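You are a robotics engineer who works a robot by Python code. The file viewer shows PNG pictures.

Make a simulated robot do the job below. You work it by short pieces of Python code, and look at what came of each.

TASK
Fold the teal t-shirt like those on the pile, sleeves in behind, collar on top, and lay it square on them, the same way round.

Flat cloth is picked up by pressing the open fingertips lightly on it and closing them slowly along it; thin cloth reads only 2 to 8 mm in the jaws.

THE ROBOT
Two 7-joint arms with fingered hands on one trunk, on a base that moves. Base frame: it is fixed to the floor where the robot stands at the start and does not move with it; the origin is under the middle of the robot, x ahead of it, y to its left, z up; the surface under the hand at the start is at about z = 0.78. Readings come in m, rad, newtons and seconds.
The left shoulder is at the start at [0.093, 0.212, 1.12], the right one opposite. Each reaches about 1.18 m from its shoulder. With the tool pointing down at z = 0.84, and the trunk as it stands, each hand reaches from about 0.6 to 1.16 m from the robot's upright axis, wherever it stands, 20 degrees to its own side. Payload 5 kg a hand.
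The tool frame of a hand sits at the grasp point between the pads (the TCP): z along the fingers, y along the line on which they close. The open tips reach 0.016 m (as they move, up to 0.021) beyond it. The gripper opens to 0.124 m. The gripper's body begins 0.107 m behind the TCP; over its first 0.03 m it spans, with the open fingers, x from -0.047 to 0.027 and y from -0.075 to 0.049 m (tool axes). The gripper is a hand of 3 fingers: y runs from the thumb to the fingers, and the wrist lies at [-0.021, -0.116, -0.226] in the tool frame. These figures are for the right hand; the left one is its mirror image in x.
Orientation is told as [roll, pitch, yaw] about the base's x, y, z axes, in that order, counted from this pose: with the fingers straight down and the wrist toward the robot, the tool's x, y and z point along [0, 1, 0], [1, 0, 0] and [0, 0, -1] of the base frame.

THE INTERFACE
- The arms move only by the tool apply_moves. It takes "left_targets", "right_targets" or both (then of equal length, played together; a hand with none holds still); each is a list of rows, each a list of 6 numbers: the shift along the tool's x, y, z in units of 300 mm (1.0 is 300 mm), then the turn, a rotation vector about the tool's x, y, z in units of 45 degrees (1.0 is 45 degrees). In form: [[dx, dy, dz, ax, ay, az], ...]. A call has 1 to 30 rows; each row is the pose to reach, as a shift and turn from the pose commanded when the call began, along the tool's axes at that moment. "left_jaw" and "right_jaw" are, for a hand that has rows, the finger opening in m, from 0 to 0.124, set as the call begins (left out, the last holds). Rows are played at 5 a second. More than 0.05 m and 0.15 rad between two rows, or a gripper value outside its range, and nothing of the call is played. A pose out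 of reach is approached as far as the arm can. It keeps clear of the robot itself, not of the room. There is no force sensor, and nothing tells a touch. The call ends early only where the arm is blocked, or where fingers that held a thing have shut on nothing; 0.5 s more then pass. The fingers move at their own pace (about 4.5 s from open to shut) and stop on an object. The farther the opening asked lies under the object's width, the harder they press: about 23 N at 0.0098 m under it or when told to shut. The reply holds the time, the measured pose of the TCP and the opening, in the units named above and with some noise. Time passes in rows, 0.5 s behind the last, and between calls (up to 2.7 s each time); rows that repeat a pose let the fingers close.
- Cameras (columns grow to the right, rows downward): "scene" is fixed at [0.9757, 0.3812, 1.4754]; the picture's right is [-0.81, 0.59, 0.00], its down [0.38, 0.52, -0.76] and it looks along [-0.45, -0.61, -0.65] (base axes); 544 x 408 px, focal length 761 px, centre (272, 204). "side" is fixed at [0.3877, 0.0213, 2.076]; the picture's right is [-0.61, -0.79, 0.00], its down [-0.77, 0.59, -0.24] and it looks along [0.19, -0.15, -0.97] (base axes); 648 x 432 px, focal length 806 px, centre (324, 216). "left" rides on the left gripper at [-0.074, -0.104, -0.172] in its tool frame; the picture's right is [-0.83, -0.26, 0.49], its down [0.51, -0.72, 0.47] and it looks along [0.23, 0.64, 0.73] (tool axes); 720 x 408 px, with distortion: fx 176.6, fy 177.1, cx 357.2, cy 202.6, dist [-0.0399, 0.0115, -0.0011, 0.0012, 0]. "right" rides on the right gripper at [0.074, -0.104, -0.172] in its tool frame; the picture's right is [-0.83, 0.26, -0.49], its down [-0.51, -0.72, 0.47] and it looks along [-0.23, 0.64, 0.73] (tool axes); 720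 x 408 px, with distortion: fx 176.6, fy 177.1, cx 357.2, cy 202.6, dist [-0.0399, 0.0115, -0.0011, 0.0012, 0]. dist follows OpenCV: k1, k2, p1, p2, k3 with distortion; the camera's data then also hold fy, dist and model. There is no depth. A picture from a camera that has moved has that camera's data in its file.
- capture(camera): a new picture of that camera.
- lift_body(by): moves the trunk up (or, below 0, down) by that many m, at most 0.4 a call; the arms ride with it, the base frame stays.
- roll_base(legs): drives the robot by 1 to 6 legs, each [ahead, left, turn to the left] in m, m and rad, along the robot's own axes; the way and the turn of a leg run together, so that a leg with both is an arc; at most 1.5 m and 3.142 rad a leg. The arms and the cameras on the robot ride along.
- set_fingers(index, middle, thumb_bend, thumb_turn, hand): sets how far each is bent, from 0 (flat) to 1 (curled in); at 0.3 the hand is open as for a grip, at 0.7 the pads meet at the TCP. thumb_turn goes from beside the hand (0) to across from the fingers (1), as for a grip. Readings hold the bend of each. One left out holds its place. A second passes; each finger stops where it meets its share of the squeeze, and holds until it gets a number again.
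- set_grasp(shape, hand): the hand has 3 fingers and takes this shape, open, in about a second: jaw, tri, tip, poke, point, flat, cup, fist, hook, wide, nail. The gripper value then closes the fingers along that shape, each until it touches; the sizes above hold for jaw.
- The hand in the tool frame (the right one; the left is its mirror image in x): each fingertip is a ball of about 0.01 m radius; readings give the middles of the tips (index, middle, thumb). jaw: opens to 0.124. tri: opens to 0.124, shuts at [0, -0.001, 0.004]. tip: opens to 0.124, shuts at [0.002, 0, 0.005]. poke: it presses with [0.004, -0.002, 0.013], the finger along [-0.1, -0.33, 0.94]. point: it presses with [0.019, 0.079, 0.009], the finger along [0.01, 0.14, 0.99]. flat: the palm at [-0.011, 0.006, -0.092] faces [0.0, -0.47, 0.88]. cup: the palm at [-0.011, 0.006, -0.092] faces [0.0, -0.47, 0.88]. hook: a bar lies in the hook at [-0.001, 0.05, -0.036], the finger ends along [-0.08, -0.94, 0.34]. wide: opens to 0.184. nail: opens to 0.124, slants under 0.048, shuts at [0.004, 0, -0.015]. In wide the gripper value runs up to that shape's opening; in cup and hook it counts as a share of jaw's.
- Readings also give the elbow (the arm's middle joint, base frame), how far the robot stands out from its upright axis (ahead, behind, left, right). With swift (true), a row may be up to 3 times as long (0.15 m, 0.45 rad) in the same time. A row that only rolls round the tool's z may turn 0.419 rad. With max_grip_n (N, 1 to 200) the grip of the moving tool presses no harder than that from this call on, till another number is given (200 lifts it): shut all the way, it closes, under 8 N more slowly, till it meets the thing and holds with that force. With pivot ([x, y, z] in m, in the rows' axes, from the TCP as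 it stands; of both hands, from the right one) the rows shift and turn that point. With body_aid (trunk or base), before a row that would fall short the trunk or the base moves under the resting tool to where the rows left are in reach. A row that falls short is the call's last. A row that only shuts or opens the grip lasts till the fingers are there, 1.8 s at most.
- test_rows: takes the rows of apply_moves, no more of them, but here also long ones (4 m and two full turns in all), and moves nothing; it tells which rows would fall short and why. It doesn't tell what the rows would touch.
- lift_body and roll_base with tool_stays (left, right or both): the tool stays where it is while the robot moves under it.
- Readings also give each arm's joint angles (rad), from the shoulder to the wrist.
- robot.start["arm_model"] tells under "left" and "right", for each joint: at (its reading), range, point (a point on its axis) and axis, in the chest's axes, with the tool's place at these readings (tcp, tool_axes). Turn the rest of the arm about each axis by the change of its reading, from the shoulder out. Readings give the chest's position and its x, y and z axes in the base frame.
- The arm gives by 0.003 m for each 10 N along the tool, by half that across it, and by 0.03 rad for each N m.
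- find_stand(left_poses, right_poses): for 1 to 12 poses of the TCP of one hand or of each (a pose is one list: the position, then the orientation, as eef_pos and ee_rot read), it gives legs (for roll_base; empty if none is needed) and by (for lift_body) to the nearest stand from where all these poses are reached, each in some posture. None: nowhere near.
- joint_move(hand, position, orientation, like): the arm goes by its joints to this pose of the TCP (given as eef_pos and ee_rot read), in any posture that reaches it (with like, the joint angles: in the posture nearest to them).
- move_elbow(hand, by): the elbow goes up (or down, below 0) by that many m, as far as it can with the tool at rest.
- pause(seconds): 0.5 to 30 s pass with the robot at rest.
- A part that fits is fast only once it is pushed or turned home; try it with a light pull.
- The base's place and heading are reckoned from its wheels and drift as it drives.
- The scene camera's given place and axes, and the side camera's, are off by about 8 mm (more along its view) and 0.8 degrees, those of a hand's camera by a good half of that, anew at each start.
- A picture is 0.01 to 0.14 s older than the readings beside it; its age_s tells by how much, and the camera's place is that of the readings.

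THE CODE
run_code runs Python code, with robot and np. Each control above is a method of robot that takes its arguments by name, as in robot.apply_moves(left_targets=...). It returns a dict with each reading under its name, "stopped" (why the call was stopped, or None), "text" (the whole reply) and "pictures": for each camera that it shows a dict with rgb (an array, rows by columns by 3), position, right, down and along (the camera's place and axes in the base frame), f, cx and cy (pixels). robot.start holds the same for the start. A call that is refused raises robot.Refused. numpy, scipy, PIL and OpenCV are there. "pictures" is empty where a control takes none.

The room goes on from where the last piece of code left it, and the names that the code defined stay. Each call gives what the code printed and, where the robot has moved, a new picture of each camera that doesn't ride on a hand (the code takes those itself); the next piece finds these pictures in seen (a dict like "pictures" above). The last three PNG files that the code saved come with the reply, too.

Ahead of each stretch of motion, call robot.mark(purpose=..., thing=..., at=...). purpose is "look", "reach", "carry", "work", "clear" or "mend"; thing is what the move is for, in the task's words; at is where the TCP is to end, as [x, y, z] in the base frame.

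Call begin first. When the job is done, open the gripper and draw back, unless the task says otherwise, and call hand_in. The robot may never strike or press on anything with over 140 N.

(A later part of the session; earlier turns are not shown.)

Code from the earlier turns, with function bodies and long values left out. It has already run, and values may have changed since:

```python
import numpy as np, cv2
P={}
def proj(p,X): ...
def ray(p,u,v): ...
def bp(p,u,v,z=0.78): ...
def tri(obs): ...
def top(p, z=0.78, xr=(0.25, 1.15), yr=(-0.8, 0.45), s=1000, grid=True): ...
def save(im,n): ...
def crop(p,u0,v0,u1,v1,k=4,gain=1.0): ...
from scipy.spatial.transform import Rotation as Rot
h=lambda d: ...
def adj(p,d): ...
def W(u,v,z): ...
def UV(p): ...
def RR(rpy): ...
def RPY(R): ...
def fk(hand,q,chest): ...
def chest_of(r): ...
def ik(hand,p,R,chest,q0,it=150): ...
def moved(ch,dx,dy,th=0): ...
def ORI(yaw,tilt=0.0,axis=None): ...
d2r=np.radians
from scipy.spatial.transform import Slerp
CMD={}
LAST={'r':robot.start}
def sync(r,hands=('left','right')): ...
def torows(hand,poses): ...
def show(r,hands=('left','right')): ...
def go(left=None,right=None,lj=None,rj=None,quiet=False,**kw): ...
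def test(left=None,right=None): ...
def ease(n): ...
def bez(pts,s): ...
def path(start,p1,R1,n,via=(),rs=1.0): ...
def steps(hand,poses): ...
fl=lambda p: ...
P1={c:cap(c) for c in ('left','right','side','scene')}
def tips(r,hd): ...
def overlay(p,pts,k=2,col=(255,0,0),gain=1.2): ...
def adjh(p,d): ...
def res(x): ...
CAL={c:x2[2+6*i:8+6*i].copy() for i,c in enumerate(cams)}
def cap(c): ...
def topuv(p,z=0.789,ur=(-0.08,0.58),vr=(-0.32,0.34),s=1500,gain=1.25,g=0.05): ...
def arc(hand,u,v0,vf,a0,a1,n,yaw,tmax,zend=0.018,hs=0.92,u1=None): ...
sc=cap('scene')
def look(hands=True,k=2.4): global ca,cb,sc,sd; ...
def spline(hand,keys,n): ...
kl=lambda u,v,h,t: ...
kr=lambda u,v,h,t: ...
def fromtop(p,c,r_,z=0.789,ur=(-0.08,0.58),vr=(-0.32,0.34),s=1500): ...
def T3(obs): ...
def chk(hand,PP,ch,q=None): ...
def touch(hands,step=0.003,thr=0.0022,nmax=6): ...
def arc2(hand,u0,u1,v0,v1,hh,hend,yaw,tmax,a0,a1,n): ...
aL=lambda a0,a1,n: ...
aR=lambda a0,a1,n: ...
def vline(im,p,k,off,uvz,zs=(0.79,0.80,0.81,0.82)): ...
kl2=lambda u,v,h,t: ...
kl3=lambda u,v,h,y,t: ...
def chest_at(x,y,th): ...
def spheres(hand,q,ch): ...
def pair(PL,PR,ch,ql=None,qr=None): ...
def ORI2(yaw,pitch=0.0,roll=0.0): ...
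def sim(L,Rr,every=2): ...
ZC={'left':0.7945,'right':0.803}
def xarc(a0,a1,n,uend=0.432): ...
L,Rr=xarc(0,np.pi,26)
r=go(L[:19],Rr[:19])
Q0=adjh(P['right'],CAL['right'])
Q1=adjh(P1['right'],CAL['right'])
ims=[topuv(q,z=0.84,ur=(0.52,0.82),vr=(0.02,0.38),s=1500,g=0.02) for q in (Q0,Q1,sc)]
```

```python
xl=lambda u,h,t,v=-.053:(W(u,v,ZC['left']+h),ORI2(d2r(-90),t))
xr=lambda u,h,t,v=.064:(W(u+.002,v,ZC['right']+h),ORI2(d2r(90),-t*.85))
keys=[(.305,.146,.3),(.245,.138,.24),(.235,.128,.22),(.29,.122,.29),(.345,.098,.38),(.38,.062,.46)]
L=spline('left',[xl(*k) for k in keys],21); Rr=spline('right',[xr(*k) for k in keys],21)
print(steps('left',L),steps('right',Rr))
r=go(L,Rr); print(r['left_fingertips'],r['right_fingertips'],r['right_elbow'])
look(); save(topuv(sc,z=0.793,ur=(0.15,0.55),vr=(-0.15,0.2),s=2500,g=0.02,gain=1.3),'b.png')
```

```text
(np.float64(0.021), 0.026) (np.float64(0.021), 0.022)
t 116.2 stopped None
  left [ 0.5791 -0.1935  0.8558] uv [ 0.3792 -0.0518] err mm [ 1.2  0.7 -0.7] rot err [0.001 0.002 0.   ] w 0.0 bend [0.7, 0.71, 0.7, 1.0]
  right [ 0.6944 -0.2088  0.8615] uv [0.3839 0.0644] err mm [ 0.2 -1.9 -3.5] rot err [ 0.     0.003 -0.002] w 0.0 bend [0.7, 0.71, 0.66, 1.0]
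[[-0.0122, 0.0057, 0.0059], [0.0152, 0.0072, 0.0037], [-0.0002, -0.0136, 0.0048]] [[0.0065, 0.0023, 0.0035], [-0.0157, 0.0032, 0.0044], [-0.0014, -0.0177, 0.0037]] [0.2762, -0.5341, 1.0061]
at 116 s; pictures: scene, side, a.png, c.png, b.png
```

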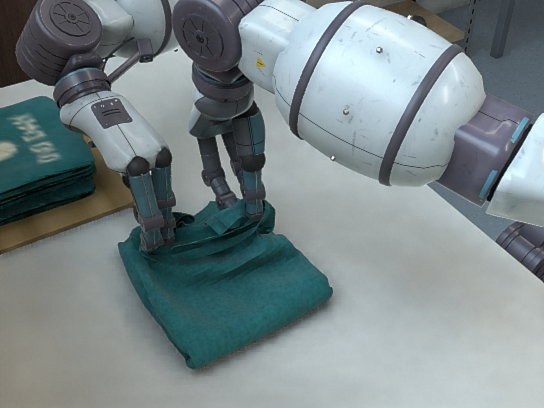

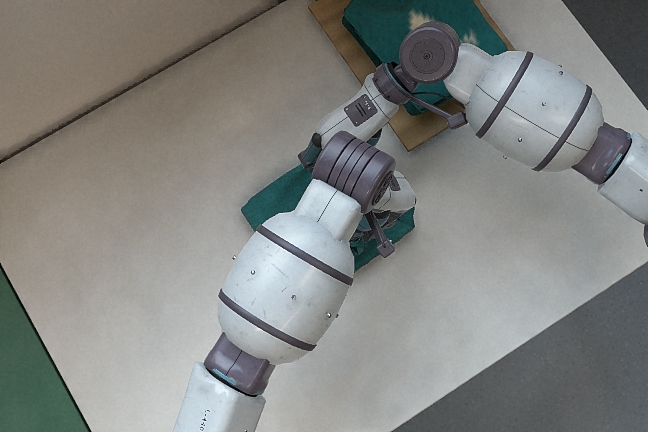

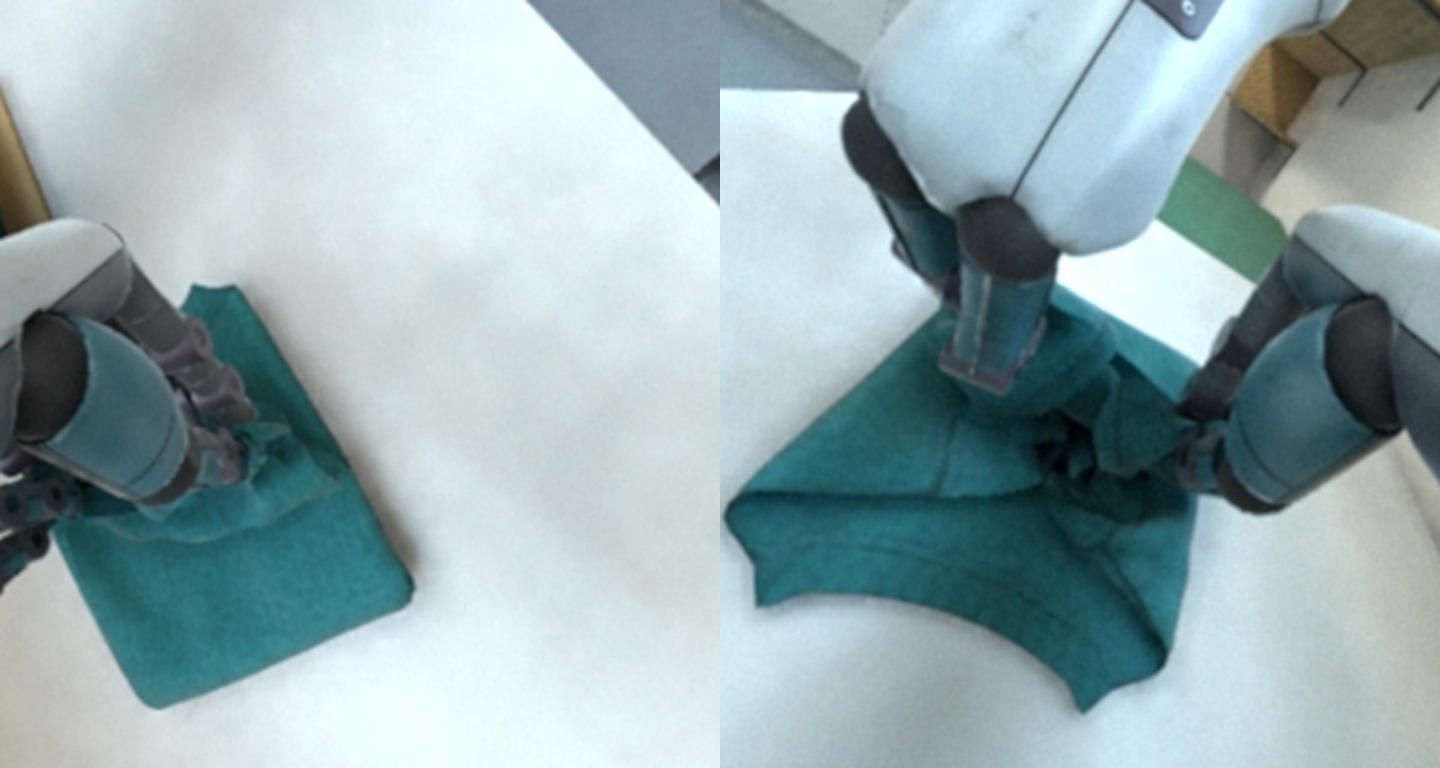

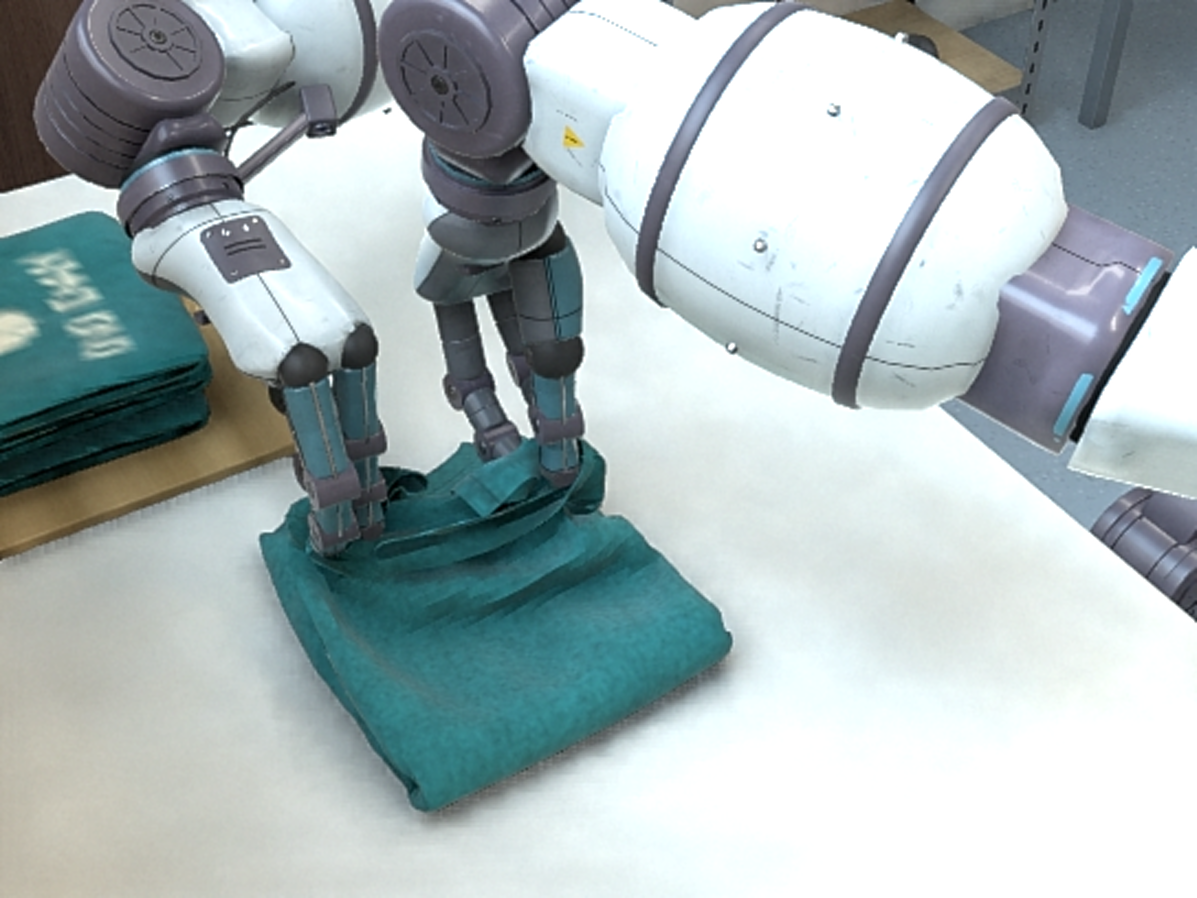

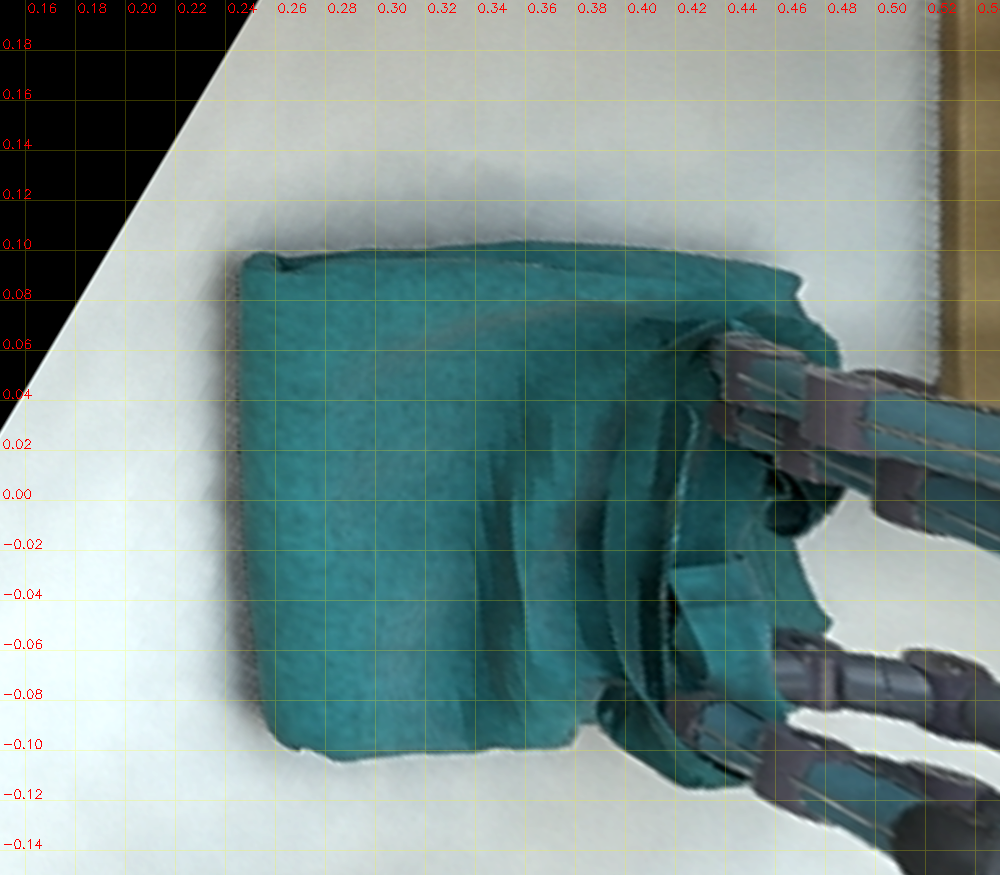

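```python
keys=[(.402,.054,.5),(.422,.038,.55)]
L=spline('left',[xl(*k,v=-.056) for k in keys],6); Rr=spline('right',[xr(*k,v=.067) for k in keys],6)
r=go(L,Rr); print(r['left_fingertips'],r['right_fingertips'],r['right_elbow'])
look(); save(topuv(sc,z=0.793,ur=(0.15,0.55),vr=(-0.15,0.2),s=2500,g=0.02,gain=1.3),'b.png')
```

```text
t 117.9 stopped None
  left [ 0.573  -0.2358  0.8316] uv [ 0.4219 -0.054 ] err mm [ 2.  -0.1 -0.9] rot err [ 0.     0.003 -0.001] w 0.0 bend [0.7, 0.71, 0.7, 1.0]
  right [ 0.6931 -0.2509  0.8368] uv [0.4259 0.0669] err mm [-0.2 -1.9 -4.2] rot err [ 0.001  0.004 -0.002] w 0.0 bend [0.7, 0.71, 0.66, 1.0]
[[-0.0122, 0.0057, 0.0059], [0.017, 0.0071, 0.0036], [0.0004, -0.0128, 0.0047]] [[0.0065, 0.0023, 0.0035], [-0.0157, 0.0032, 0.0044], [-0.0014, -0.0177, 0.0037]] [0.261, -0.5409, 0.9951]
at 118 s; pictures: scene, side, a.png, c.png, b.png
```

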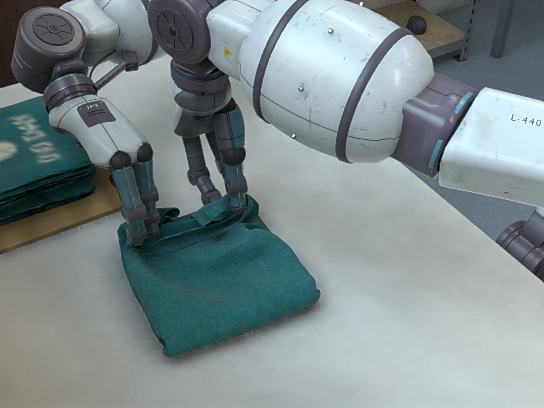

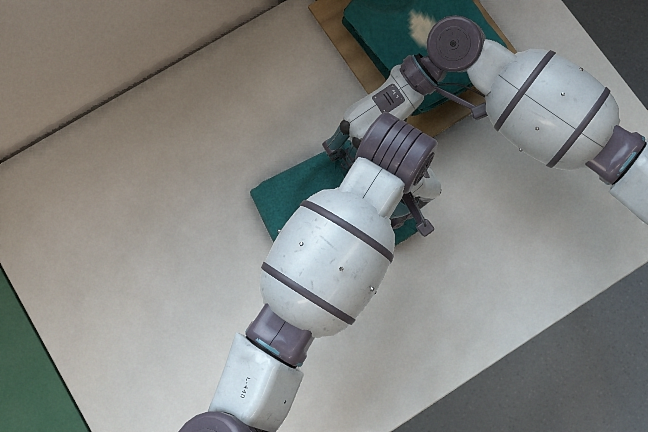

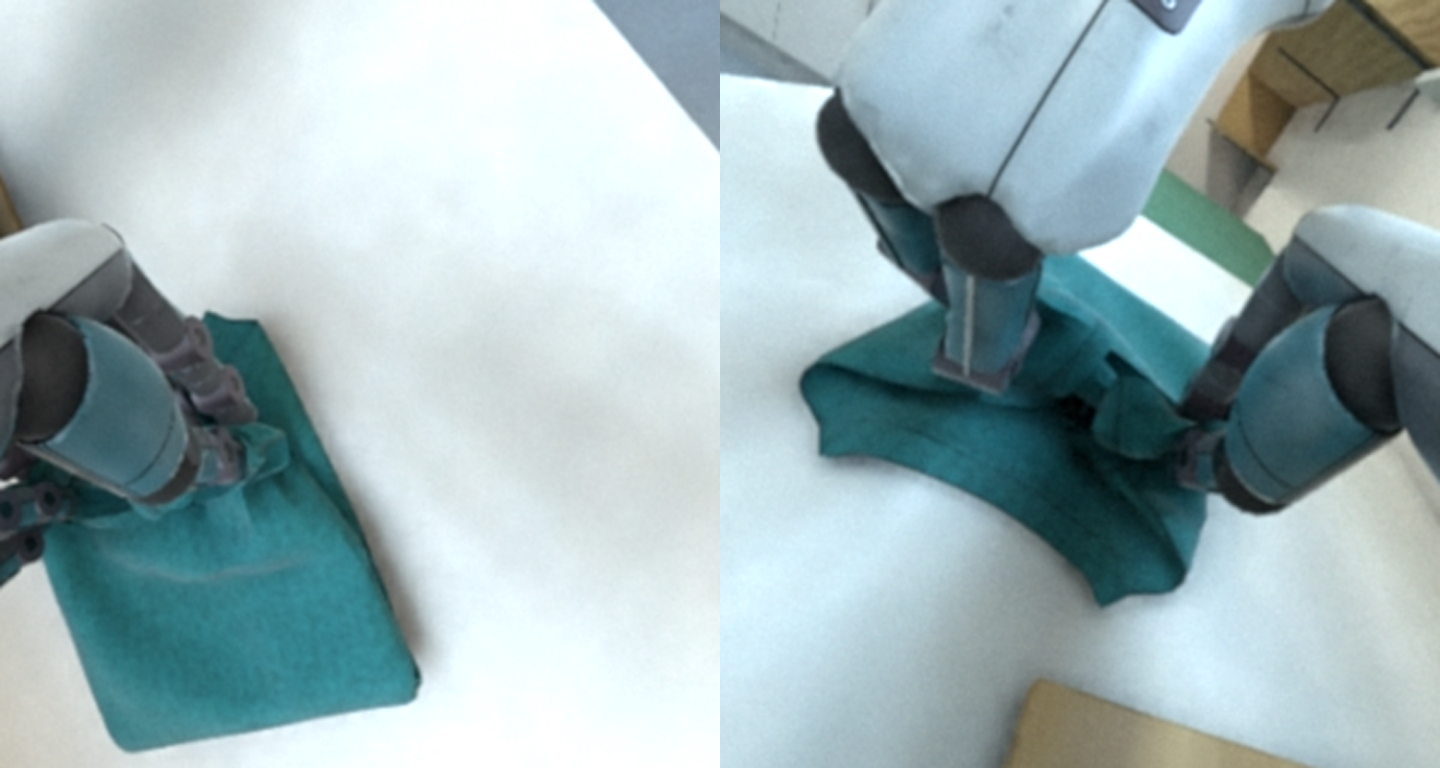

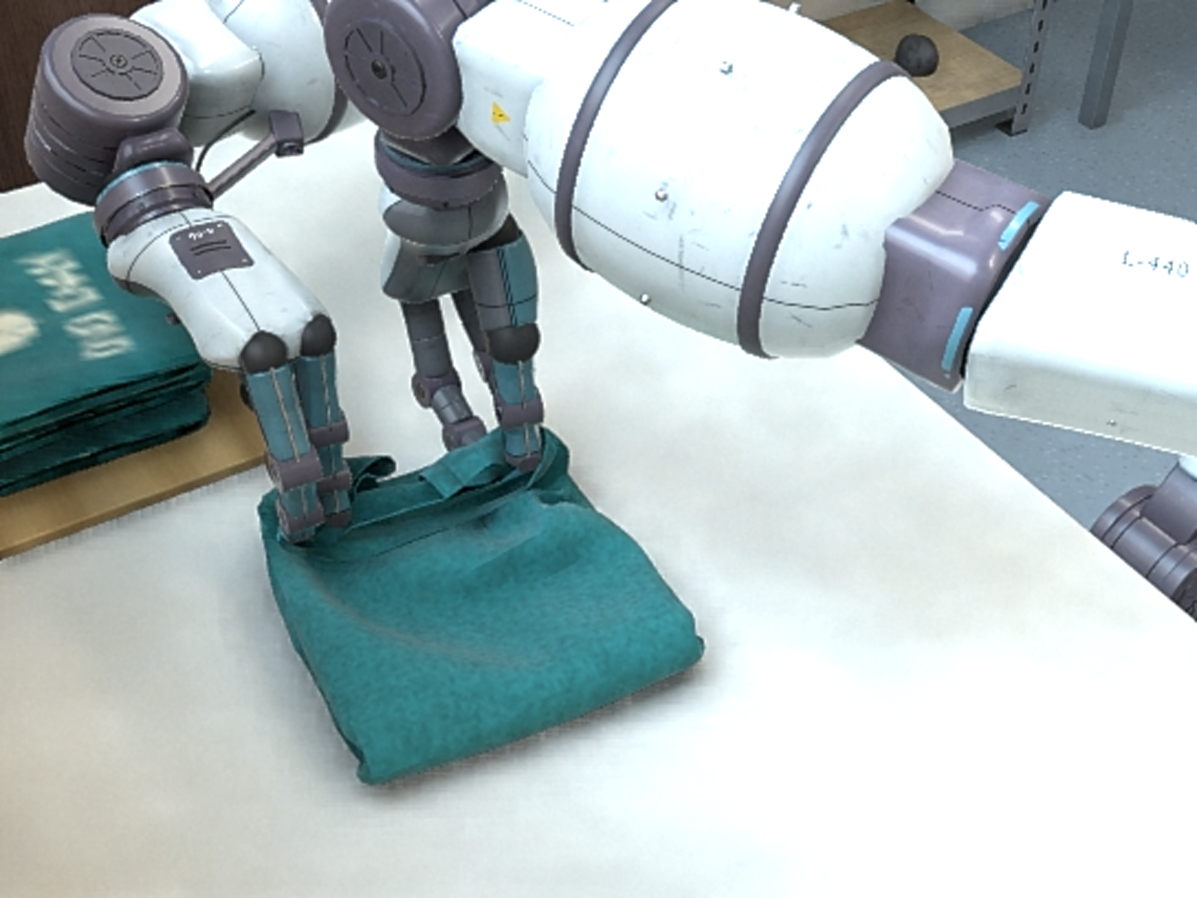

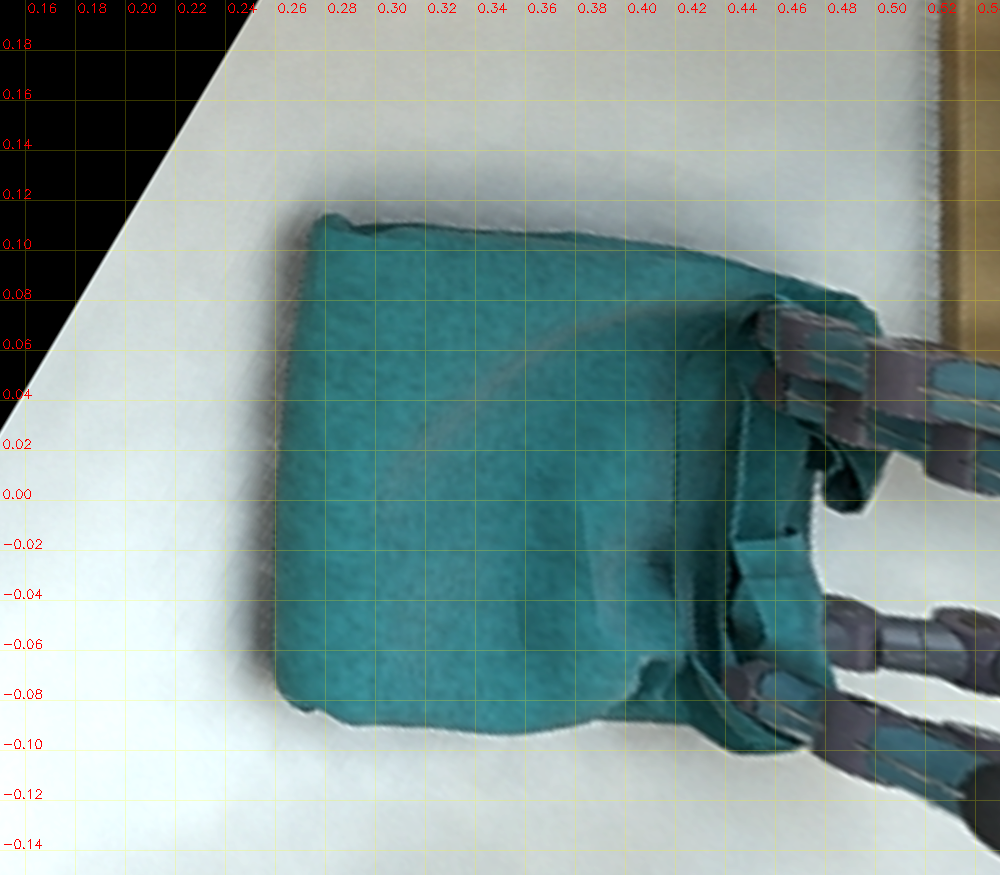

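```python
robot.mark(purpose='clear',thing='hem of the teal t-shirt',at=fl(W(.47,.005,.85)))
us=[.425,.429,.433,.437,.441,.446,.454,.464,.474,.482,.488]
hs=[.038,.038,.038,.038,.037,.036,.034,.033,.034,.040,.052]
ts=[.55,.54,.52,.49,.46,.42,.38,.33,.28,.24,.2]
L=[xl(u,h_,t,v=-.060) for u,h_,t in zip(us,hs,ts)]; Rr=[xr(u,h_+.003,t,v=.063) for u,h_,t in zip(us,hs,ts)]
for i,(a,b) in enumerate(zip(L,Rr)):
    if i in (6,8,10): print(a[0]+a[1]@[0,.032,.005],b[0]+b[1]@[0,-.032,.004])
r=go(L,Rr,0.04,0.04)
look(); save(topuv(sc,z=0.80,ur=(0.2,0.6),vr=(-0.15,0.2),s=2500,g=0.02,gain=1.3),'b.png')
```

```text
[ 0.56157913 -0.29498733  0.81198722] [ 0.68376833 -0.30944837  0.82604964]
[ 0.55960977 -0.31640632  0.81485134] [ 0.68183834 -0.33043922  0.82856845]
[ 0.55823669 -0.33134012  0.83524225] [ 0.68049179 -0.3450845   0.84864383]
t 120.8 stopped None
  left [ 0.562  -0.3003  0.8458] uv [ 0.4871 -0.0591] err mm [ 1.   0.8 -0.7] rot err [-0.001  0.002 -0.   ] w 0.0426 bend [0.57, 0.57, 0.56, 1.0]
  right [ 0.6829 -0.3162  0.8545] uv [0.4919 0.0628] err mm [-0.4 -1.8 -3.5] rot err [ 0.003  0.003 -0.008] w 0.041 bend [0.57, 0.57, 0.57, 1.0]
at 121 s; pictures: scene, side, a.png, c.png, b.png
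```

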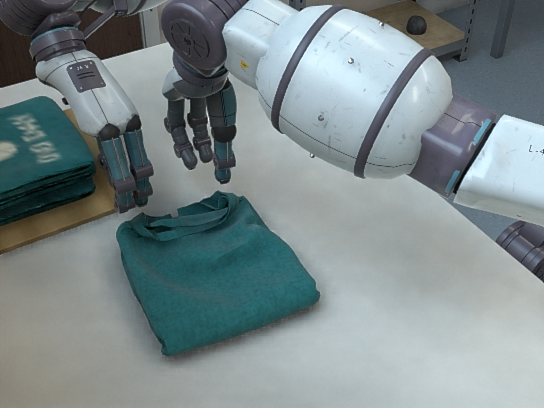

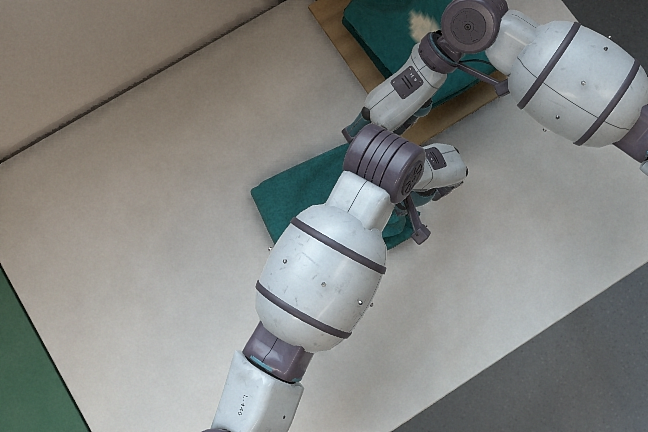

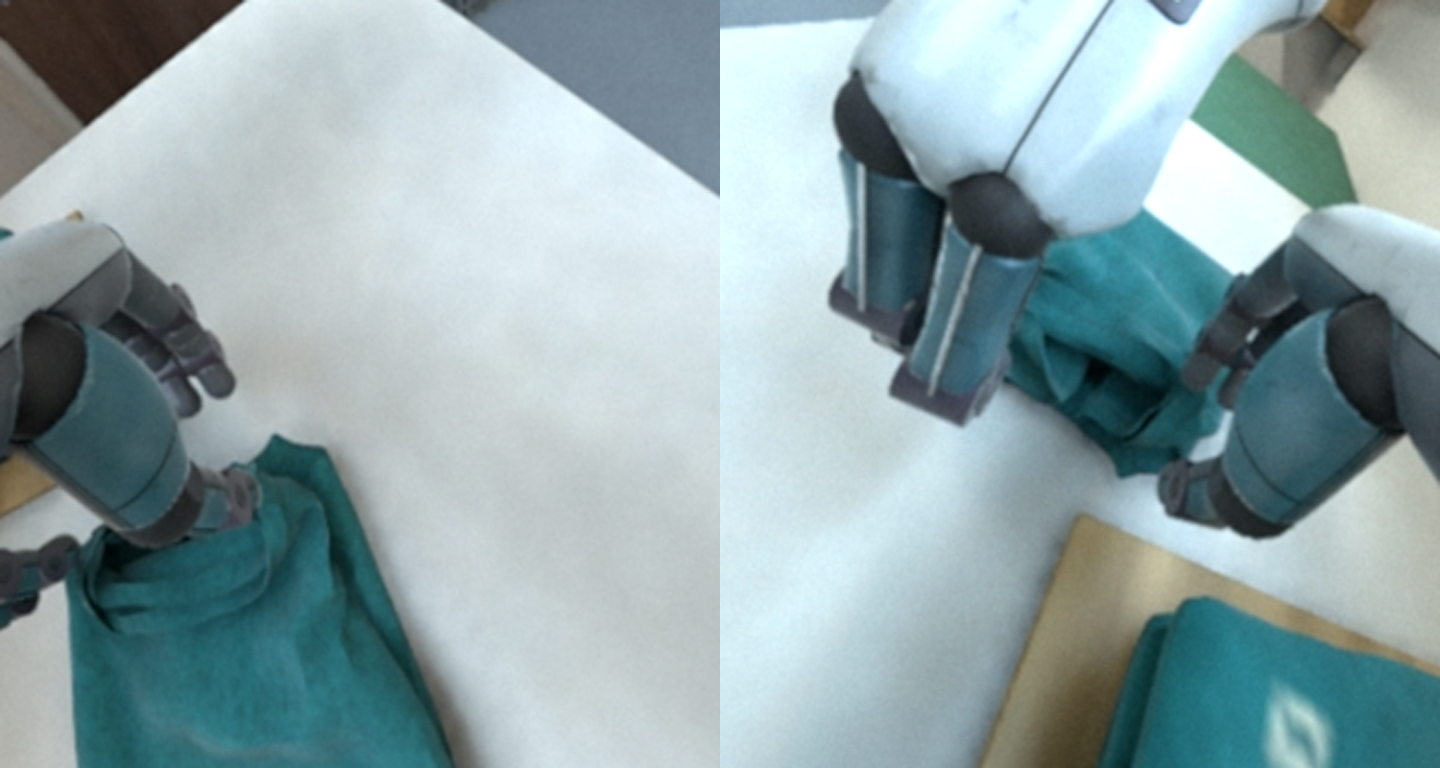

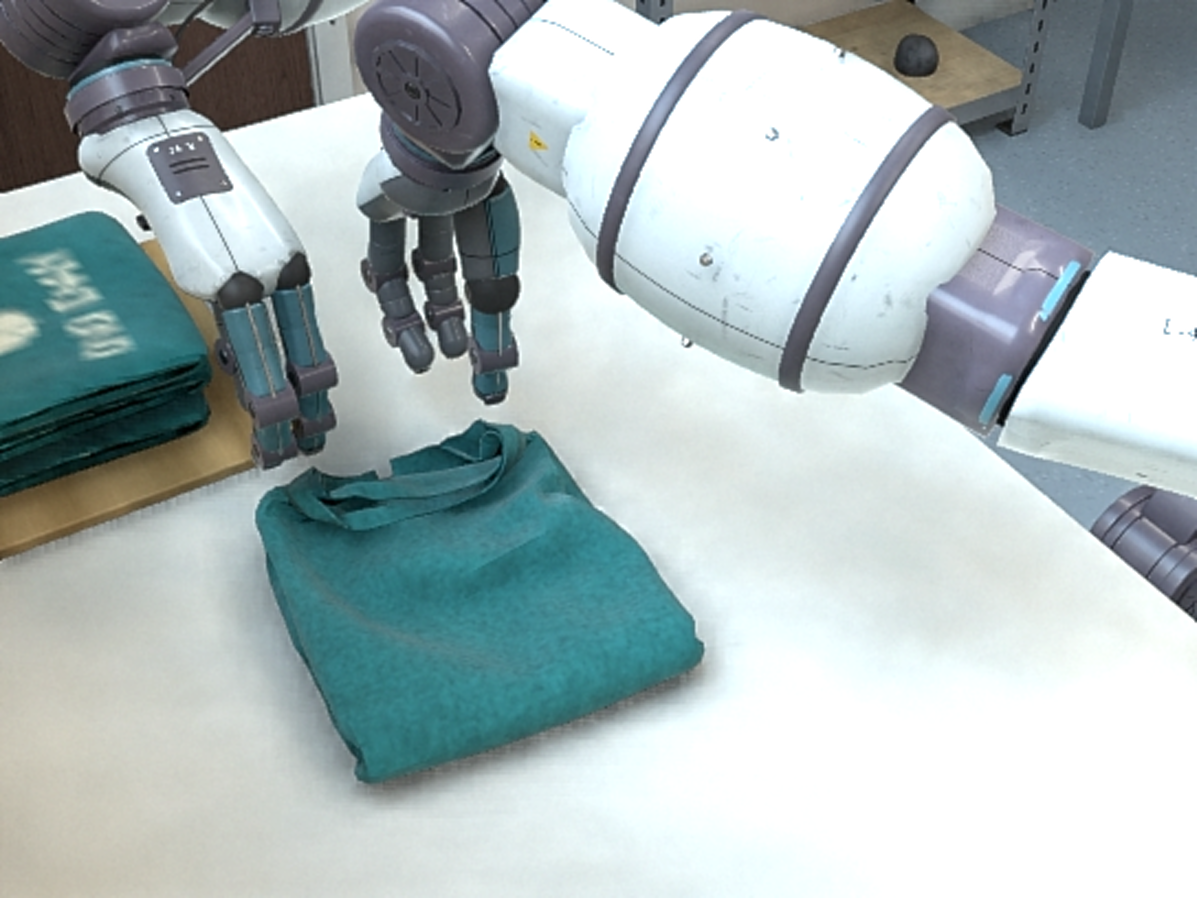

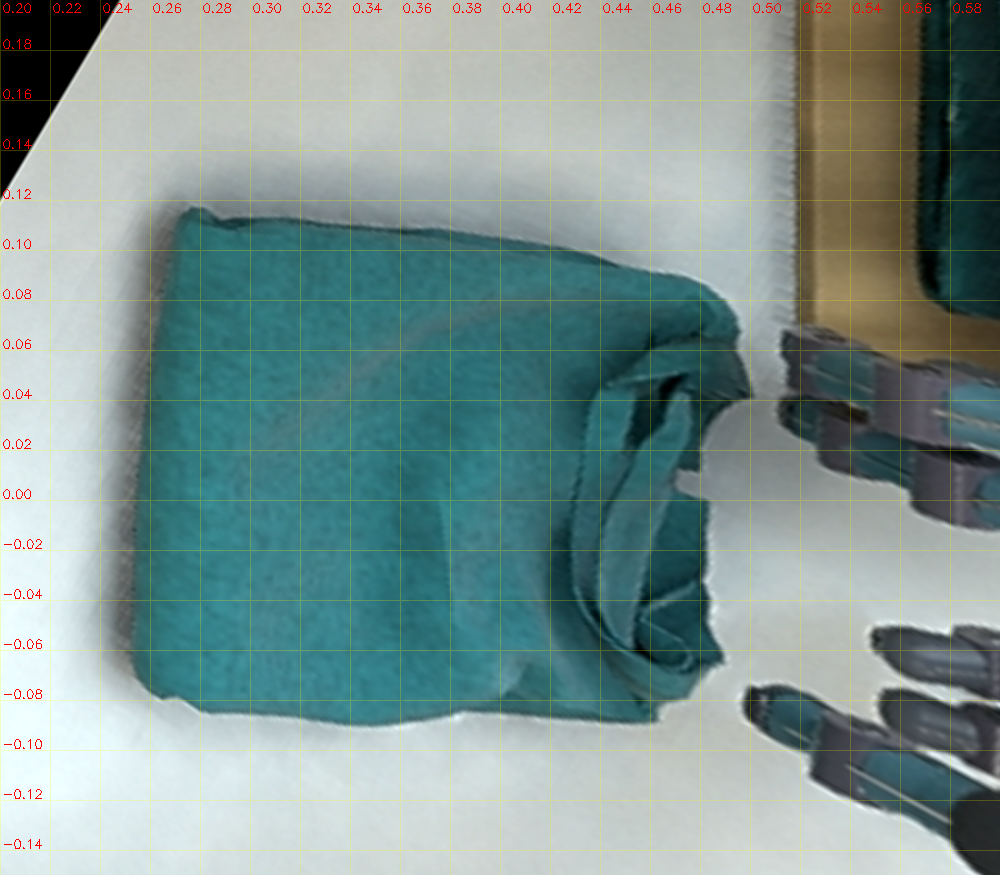

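```python
save(crop(ca,270,210,450,390,6,1.5),'a.png'); save(crop(sc,100,170,280,290,6,1.6),'b.png'); save(crop(cb,260,130,400,280,6,1.6),'c.png')
```

```text
at 121 s; pictures: a.png, b.png, c.png
```

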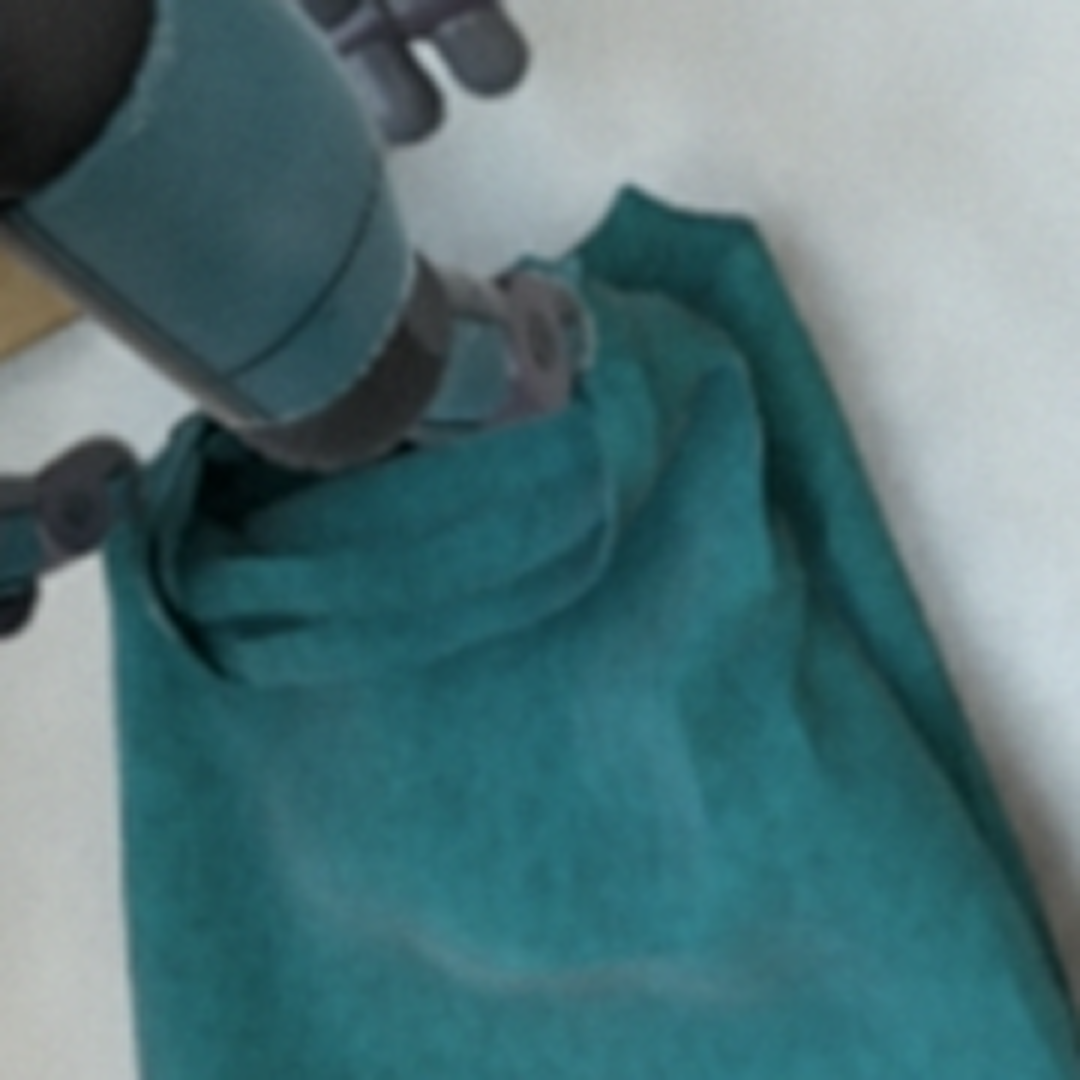

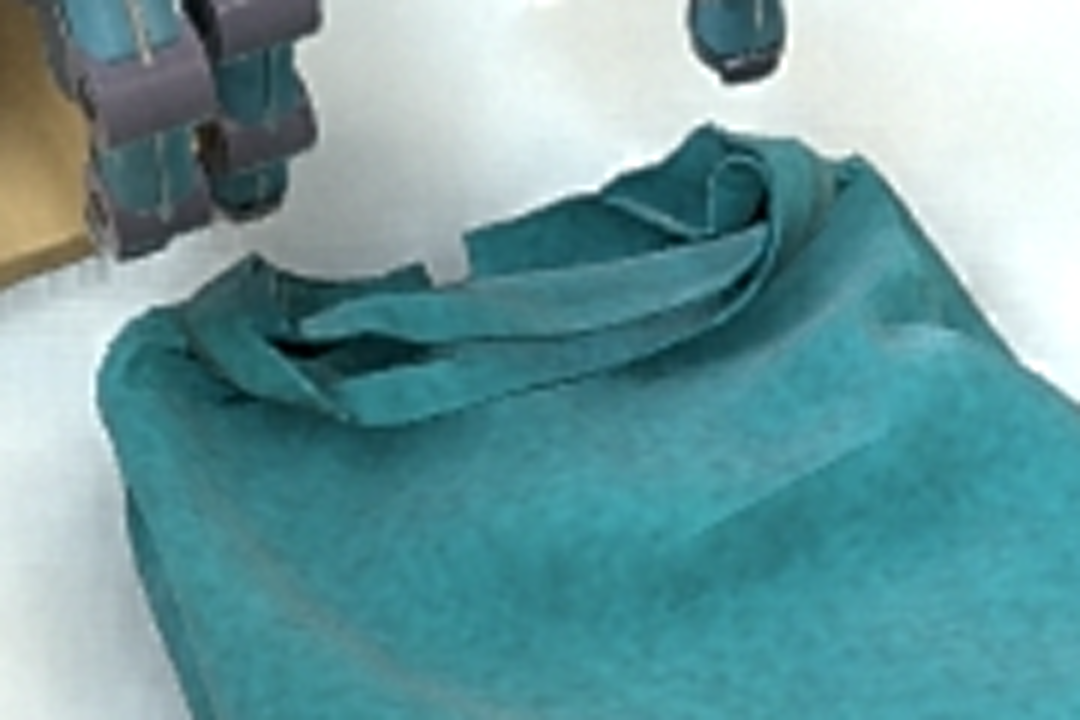

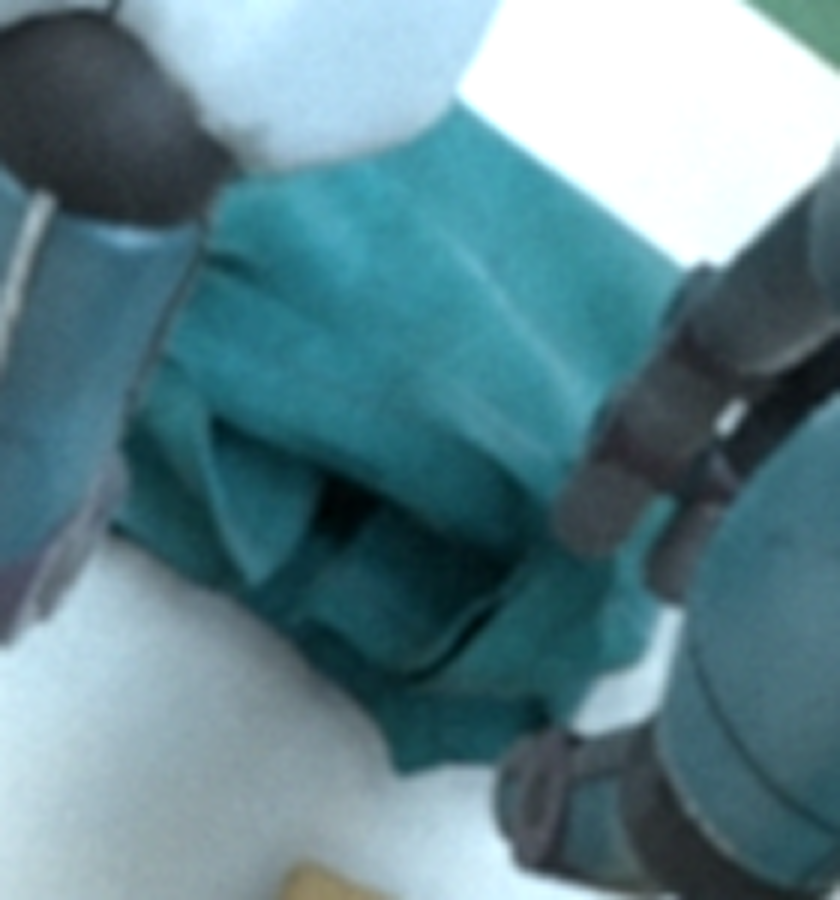

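```python
A_=lambda x,y:(ca,270+x/6-.42,210+y/6-.42); S_=lambda x,y:(sc,100+x/6-.42,170+y/6-.42); B_=lambda x,y:(cb,260+x/6-.42,130+y/6-.42)
print('outer hem far kink',T3([A_(228,680),S_(350,424)]))
print('hem near',T3([A_(605,560),S_(745,310)]))
print('inner layer far',T3([A_(185,610),S_(305,330)]))
print('near shoulder',T3([A_(752,219),S_(857,155)]))
print('near flap corner',T3([B_(252,585),S_(467,233)]))
print('far flap corner',T3([B_(300,622),S_(425,266)]))
print('far neck',T3([B_(402,772),S_(255,256)]))
print('bump',T3([A_(530,975),S_(680,555)]))
def epi(p,u,v,q,im,k,off,zs):
    for z in zs:
        w=(proj(q,bp(p,u,v,z))-off+.5)*k-.5; cv2.circle(im,(int(w[0]),int(w[1])),2,(255,0,0),-1); cv2.putText(im,f'{z:.2f}'[2:],(int(w[0])+3,int(w[1])),0,.4,(255,255,0),1)
im=crop(sc,100,170,280,290,6,1.6)
for pt in ((228,680),(330,683),(440,657),(540,620),(605,560)):
    _,u,v=A_(*pt); epi(ca,u,v,sc,im,6,np.array([100,170]),(0.80,0.81,0.82,0.83,0.84))
save(im,'a.png')
```

```text
outer hem far kink (array([0.4239, 0.0535, 0.8187]), [0.0013, 0.0013])
hem near (array([ 0.4187, -0.0373,  0.8104]), [0.0011, 0.0011])
inner layer far (array([0.4409, 0.0533, 0.83  ]), [0.0003, 0.0003])
near shoulder (array([ 0.4712, -0.0933,  0.7911]), [0.0004, 0.0004])
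near flap corner (array([ 0.4818, -0.0013,  0.8012]), [0.0006, 0.0006])
far flap corner (array([0.4812, 0.011 , 0.7971]), [0.0009, 0.0009])
far neck (array([0.5035, 0.0434, 0.7976]), [0.0027, 0.0027])
bump (array([0.3596, 0.0077, 0.8107]), [0.0029, 0.0029])
at 121 s; pictures: a.png
```

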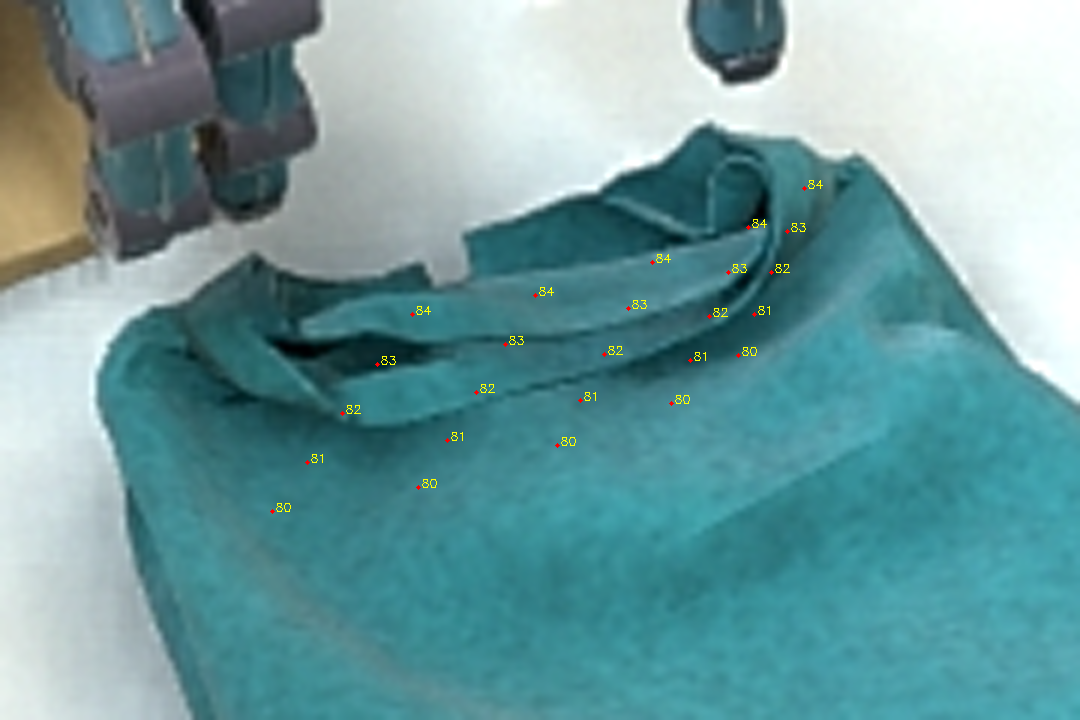

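```python
r=LAST['r']; sync(r)
def spheres(hand,q,ch):
    p,R,pts,ax=fk(hand,q,ch); sx=1 if hand=='right' else -1
    e,w=pts[3],pts[5]; S=[(e,.08),(e+.3*(w-e),.06),(e+.6*(w-e),.085),(e+.8*(w-e),.05),(w,.06),(pts[6],.04)]
    for t,rad in (([.074*sx,-.104,-.172],.02),([-.01*sx,-.03,-.125],.042),([-.005*sx,.025,-.085],.035),([-.004*sx,.035,-.035],.025),([0,0,-.002],.025),([0,-.048,-.065],.02)): S.append((p+R@np.array(t),rad))
    return S
RH=ORI2(d2r(62),0.32); pH=W(.292,.014,.822)
sl=Slerp([0,.5,1],Rot.from_matrix([CMD['left'][1],ORI2(d2r(-14),0.25),RH])); ss=ease(24)
L=[(bez([CMD['left'][0],W(.40,-.10,.92),W(.24,-.06,.92),W(.29,.014,.88),pH],s),sl(min(1,s/.95)).as_matrix()) for s in ss]
RSt=ORI2(d2r(87),0.2)
Rr=[(bez([CMD['right'][0],W(.52,.08,.90),W(.52,.08,.92),W(.425,.006,.90),W(.424,.006,.85)],s),Slerp([0,1],Rot.from_matrix([CMD['right'][1],RSt]))(s**2).as_matrix()) for s in ss]
print(steps('left',L),steps('right',Rr)); sim(L,Rr,2); test(L,Rr)
```

```text
(np.float64(0.0189), 0.145) (np.float64(0.011), 0.026)
0 gap 0.05 (7, 8) mg 0.45 0.68 e 0.0 0.0 elb [0.4  0.17 1.02] [ 0.26 -0.58  1.05] low 0.939 wall 0.241
2 gap 0.058 (8, 8) mg 0.53 0.66 e 0.0 0.0 elb [0.41 0.21 1.03] [ 0.26 -0.58  1.05] low 0.952 wall 0.237
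4 gap 0.06 (8, 8) mg 0.6 0.64 e 0.0 0.0 elb [0.41 0.25 1.05] [ 0.26 -0.58  1.06] low 0.966 wall 0.235
6 gap 0.069 (8, 8) mg 0.62 0.63 e 0.0 0.0 elb [0.41 0.28 1.06] [ 0.27 -0.58  1.06] low 0.981 wall 0.235
8 gap 0.083 (8, 8) mg 0.58 0.63 e 0.0 0.0 elb [0.41 0.31 1.08] [ 0.27 -0.58  1.07] low 0.985 wall 0.238
10 gap 0.095 (8, 8) mg 0.53 0.64 e 0.0 0.0 elb [0.41 0.33 1.1 ] [ 0.27 -0.59  1.07] low 0.989 wall 0.245
12 gap 0.102 (8, 8) mg 0.48 0.66 e 0.0 0.0 elb [0.42 0.33 1.11] [ 0.27 -0.59  1.07] low 0.992 wall 0.256
14 gap 0.101 (6, 8) mg 0.45 0.68 e 0.0 0.0 elb [0.42 0.33 1.13] [ 0.27 -0.59  1.08] low 0.995 wall 0.27
16 gap 0.061 (6, 8) mg 0.42 0.7 e 0.0 0.0 elb [0.43 0.31 1.14] [ 0.27 -0.59  1.08] low 0.997 wall 0.282
18 gap 0.034 (6, 7) mg 0.41 0.71 e 0.0 0.0 elb [0.44 0.3  1.16] [ 0.27 -0.58  1.08] low 0.999 wall 0.293
20 gap 0.027 (6, 7) mg 0.4 0.72 e 0.0 0.0 elb [0.44 0.28 1.16] [ 0.28 -0.58  1.08] low 0.999 wall 0.299
22 gap 0.023 (11, 8) mg 0.41 0.72 e 0.0 0.0 elb [0.45 0.27 1.16] [ 0.28 -0.58  1.08] low 0.986 wall 0.302
23 gap 0.021 (11, 8) mg 0.43 0.72 e 0.0 0.0 elb [0.45 0.27 1.16] [ 0.29 -0.58  1.08] low 0.98 wall 0.302
every row is in reach
left fingertips at the last pose, as now bent (base frame): [[0.674, -0.095, 0.808], [0.655, -0.082, 0.809], [0.636, -0.138, 0.829]]
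right fingertips at the last pose, as now bent (base frame): [[0.628, -0.214, 0.839], [0.653, -0.217, 0.839], [0.628, -0.274, 0.853]]
at 121 s; pictures: scene, side
```

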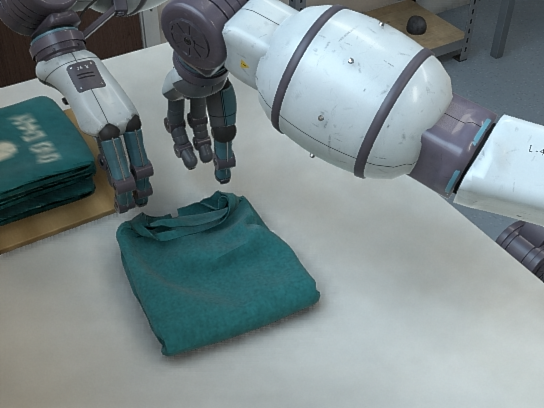

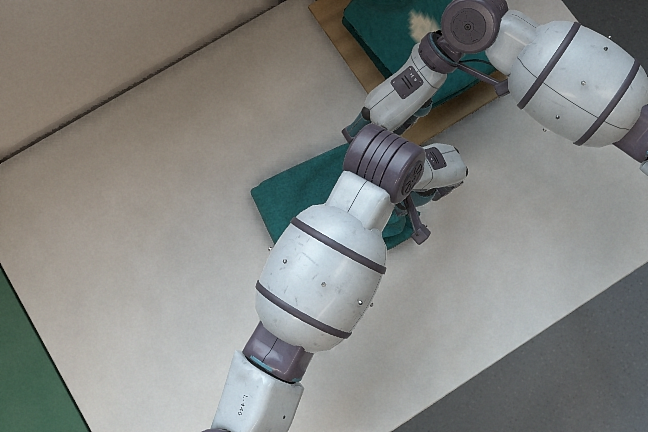

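```python
robot.mark(purpose='work',thing='smooth the curled hem of the teal t-shirt flat',at=fl(W(.51,.0,.82)))
pH=W(.298,.008,.810)
L=[(bez([CMD['left'][0],W(.40,-.10,.92),W(.24,-.06,.92),W(.297,.008,.885),pH],s),sl(min(1,s/.95)).as_matrix()) for s in ss]
Rr=[(bez([CMD['right'][0],W(.52,.08,.90),W(.52,.08,.92),W(.423,.002,.91),W(.423,.002,.842)],s),Slerp([0,1],Rot.from_matrix([CMD['right'][1],RSt]))(s**2).as_matrix()) for s in ss]
r=go(L,Rr,0.015,0.04); print(r['left_fingertips'])
r=touch(['left'],step=0.004,thr=0.002,nmax=3)
look(); save(topuv(sc,z=0.80,ur=(0.2,0.6),vr=(-0.15,0.2),s=2500,g=0.02,gain=1.3),'b.png')
```

```text
t 126.2 stopped None
  left [ 0.6461 -0.1183  0.8103] uv [0.2982 0.008 ] err mm [-0.  -0.2  0.3] rot err [0.    0.002 0.002] w 0.0128 bend [0.65, 0.65, 0.66, 1.0]
  right [ 0.6287 -0.2419  0.841 ] uv [0.4229 0.002 ] err mm [-0.   0.1 -1. ] rot err [0.003 0.002 0.004] w 0.041 bend [0.57, 0.57, 0.57, 1.0]
[[-0.008, 0.0175, 0.005], [0.0155, 0.0169, 0.0044], [-0.0005, -0.0181, 0.0039]]
t 126.7 stopped None
  left [ 0.6464 -0.118   0.8071] uv [0.2979 0.0083] err mm [0.3 0.1 1.1] rot err [-0.001  0.001  0.001] w 0.0128 bend [0.65, 0.65, 0.66, 1.0]
t 127.4 stopped None
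  left [ 0.6466 -0.118   0.8035] uv [0.2978 0.0085] err mm [0.5 0.1 1.5] rot err [-0.001  0.001  0.001] w 0.0128 bend [0.65, 0.66, 0.66, 1.0]
t 128.1 stopped None
  left [ 0.6466 -0.1178  0.8002] uv [0.2976 0.0084] err mm [0.5 0.3 2.2] rot err [-0.     0.     0.001] w 0.0141 bend [0.66, 0.67, 0.66, 1.0]
at 128 s; pictures: scene, side, a.png, c.png, b.png
```

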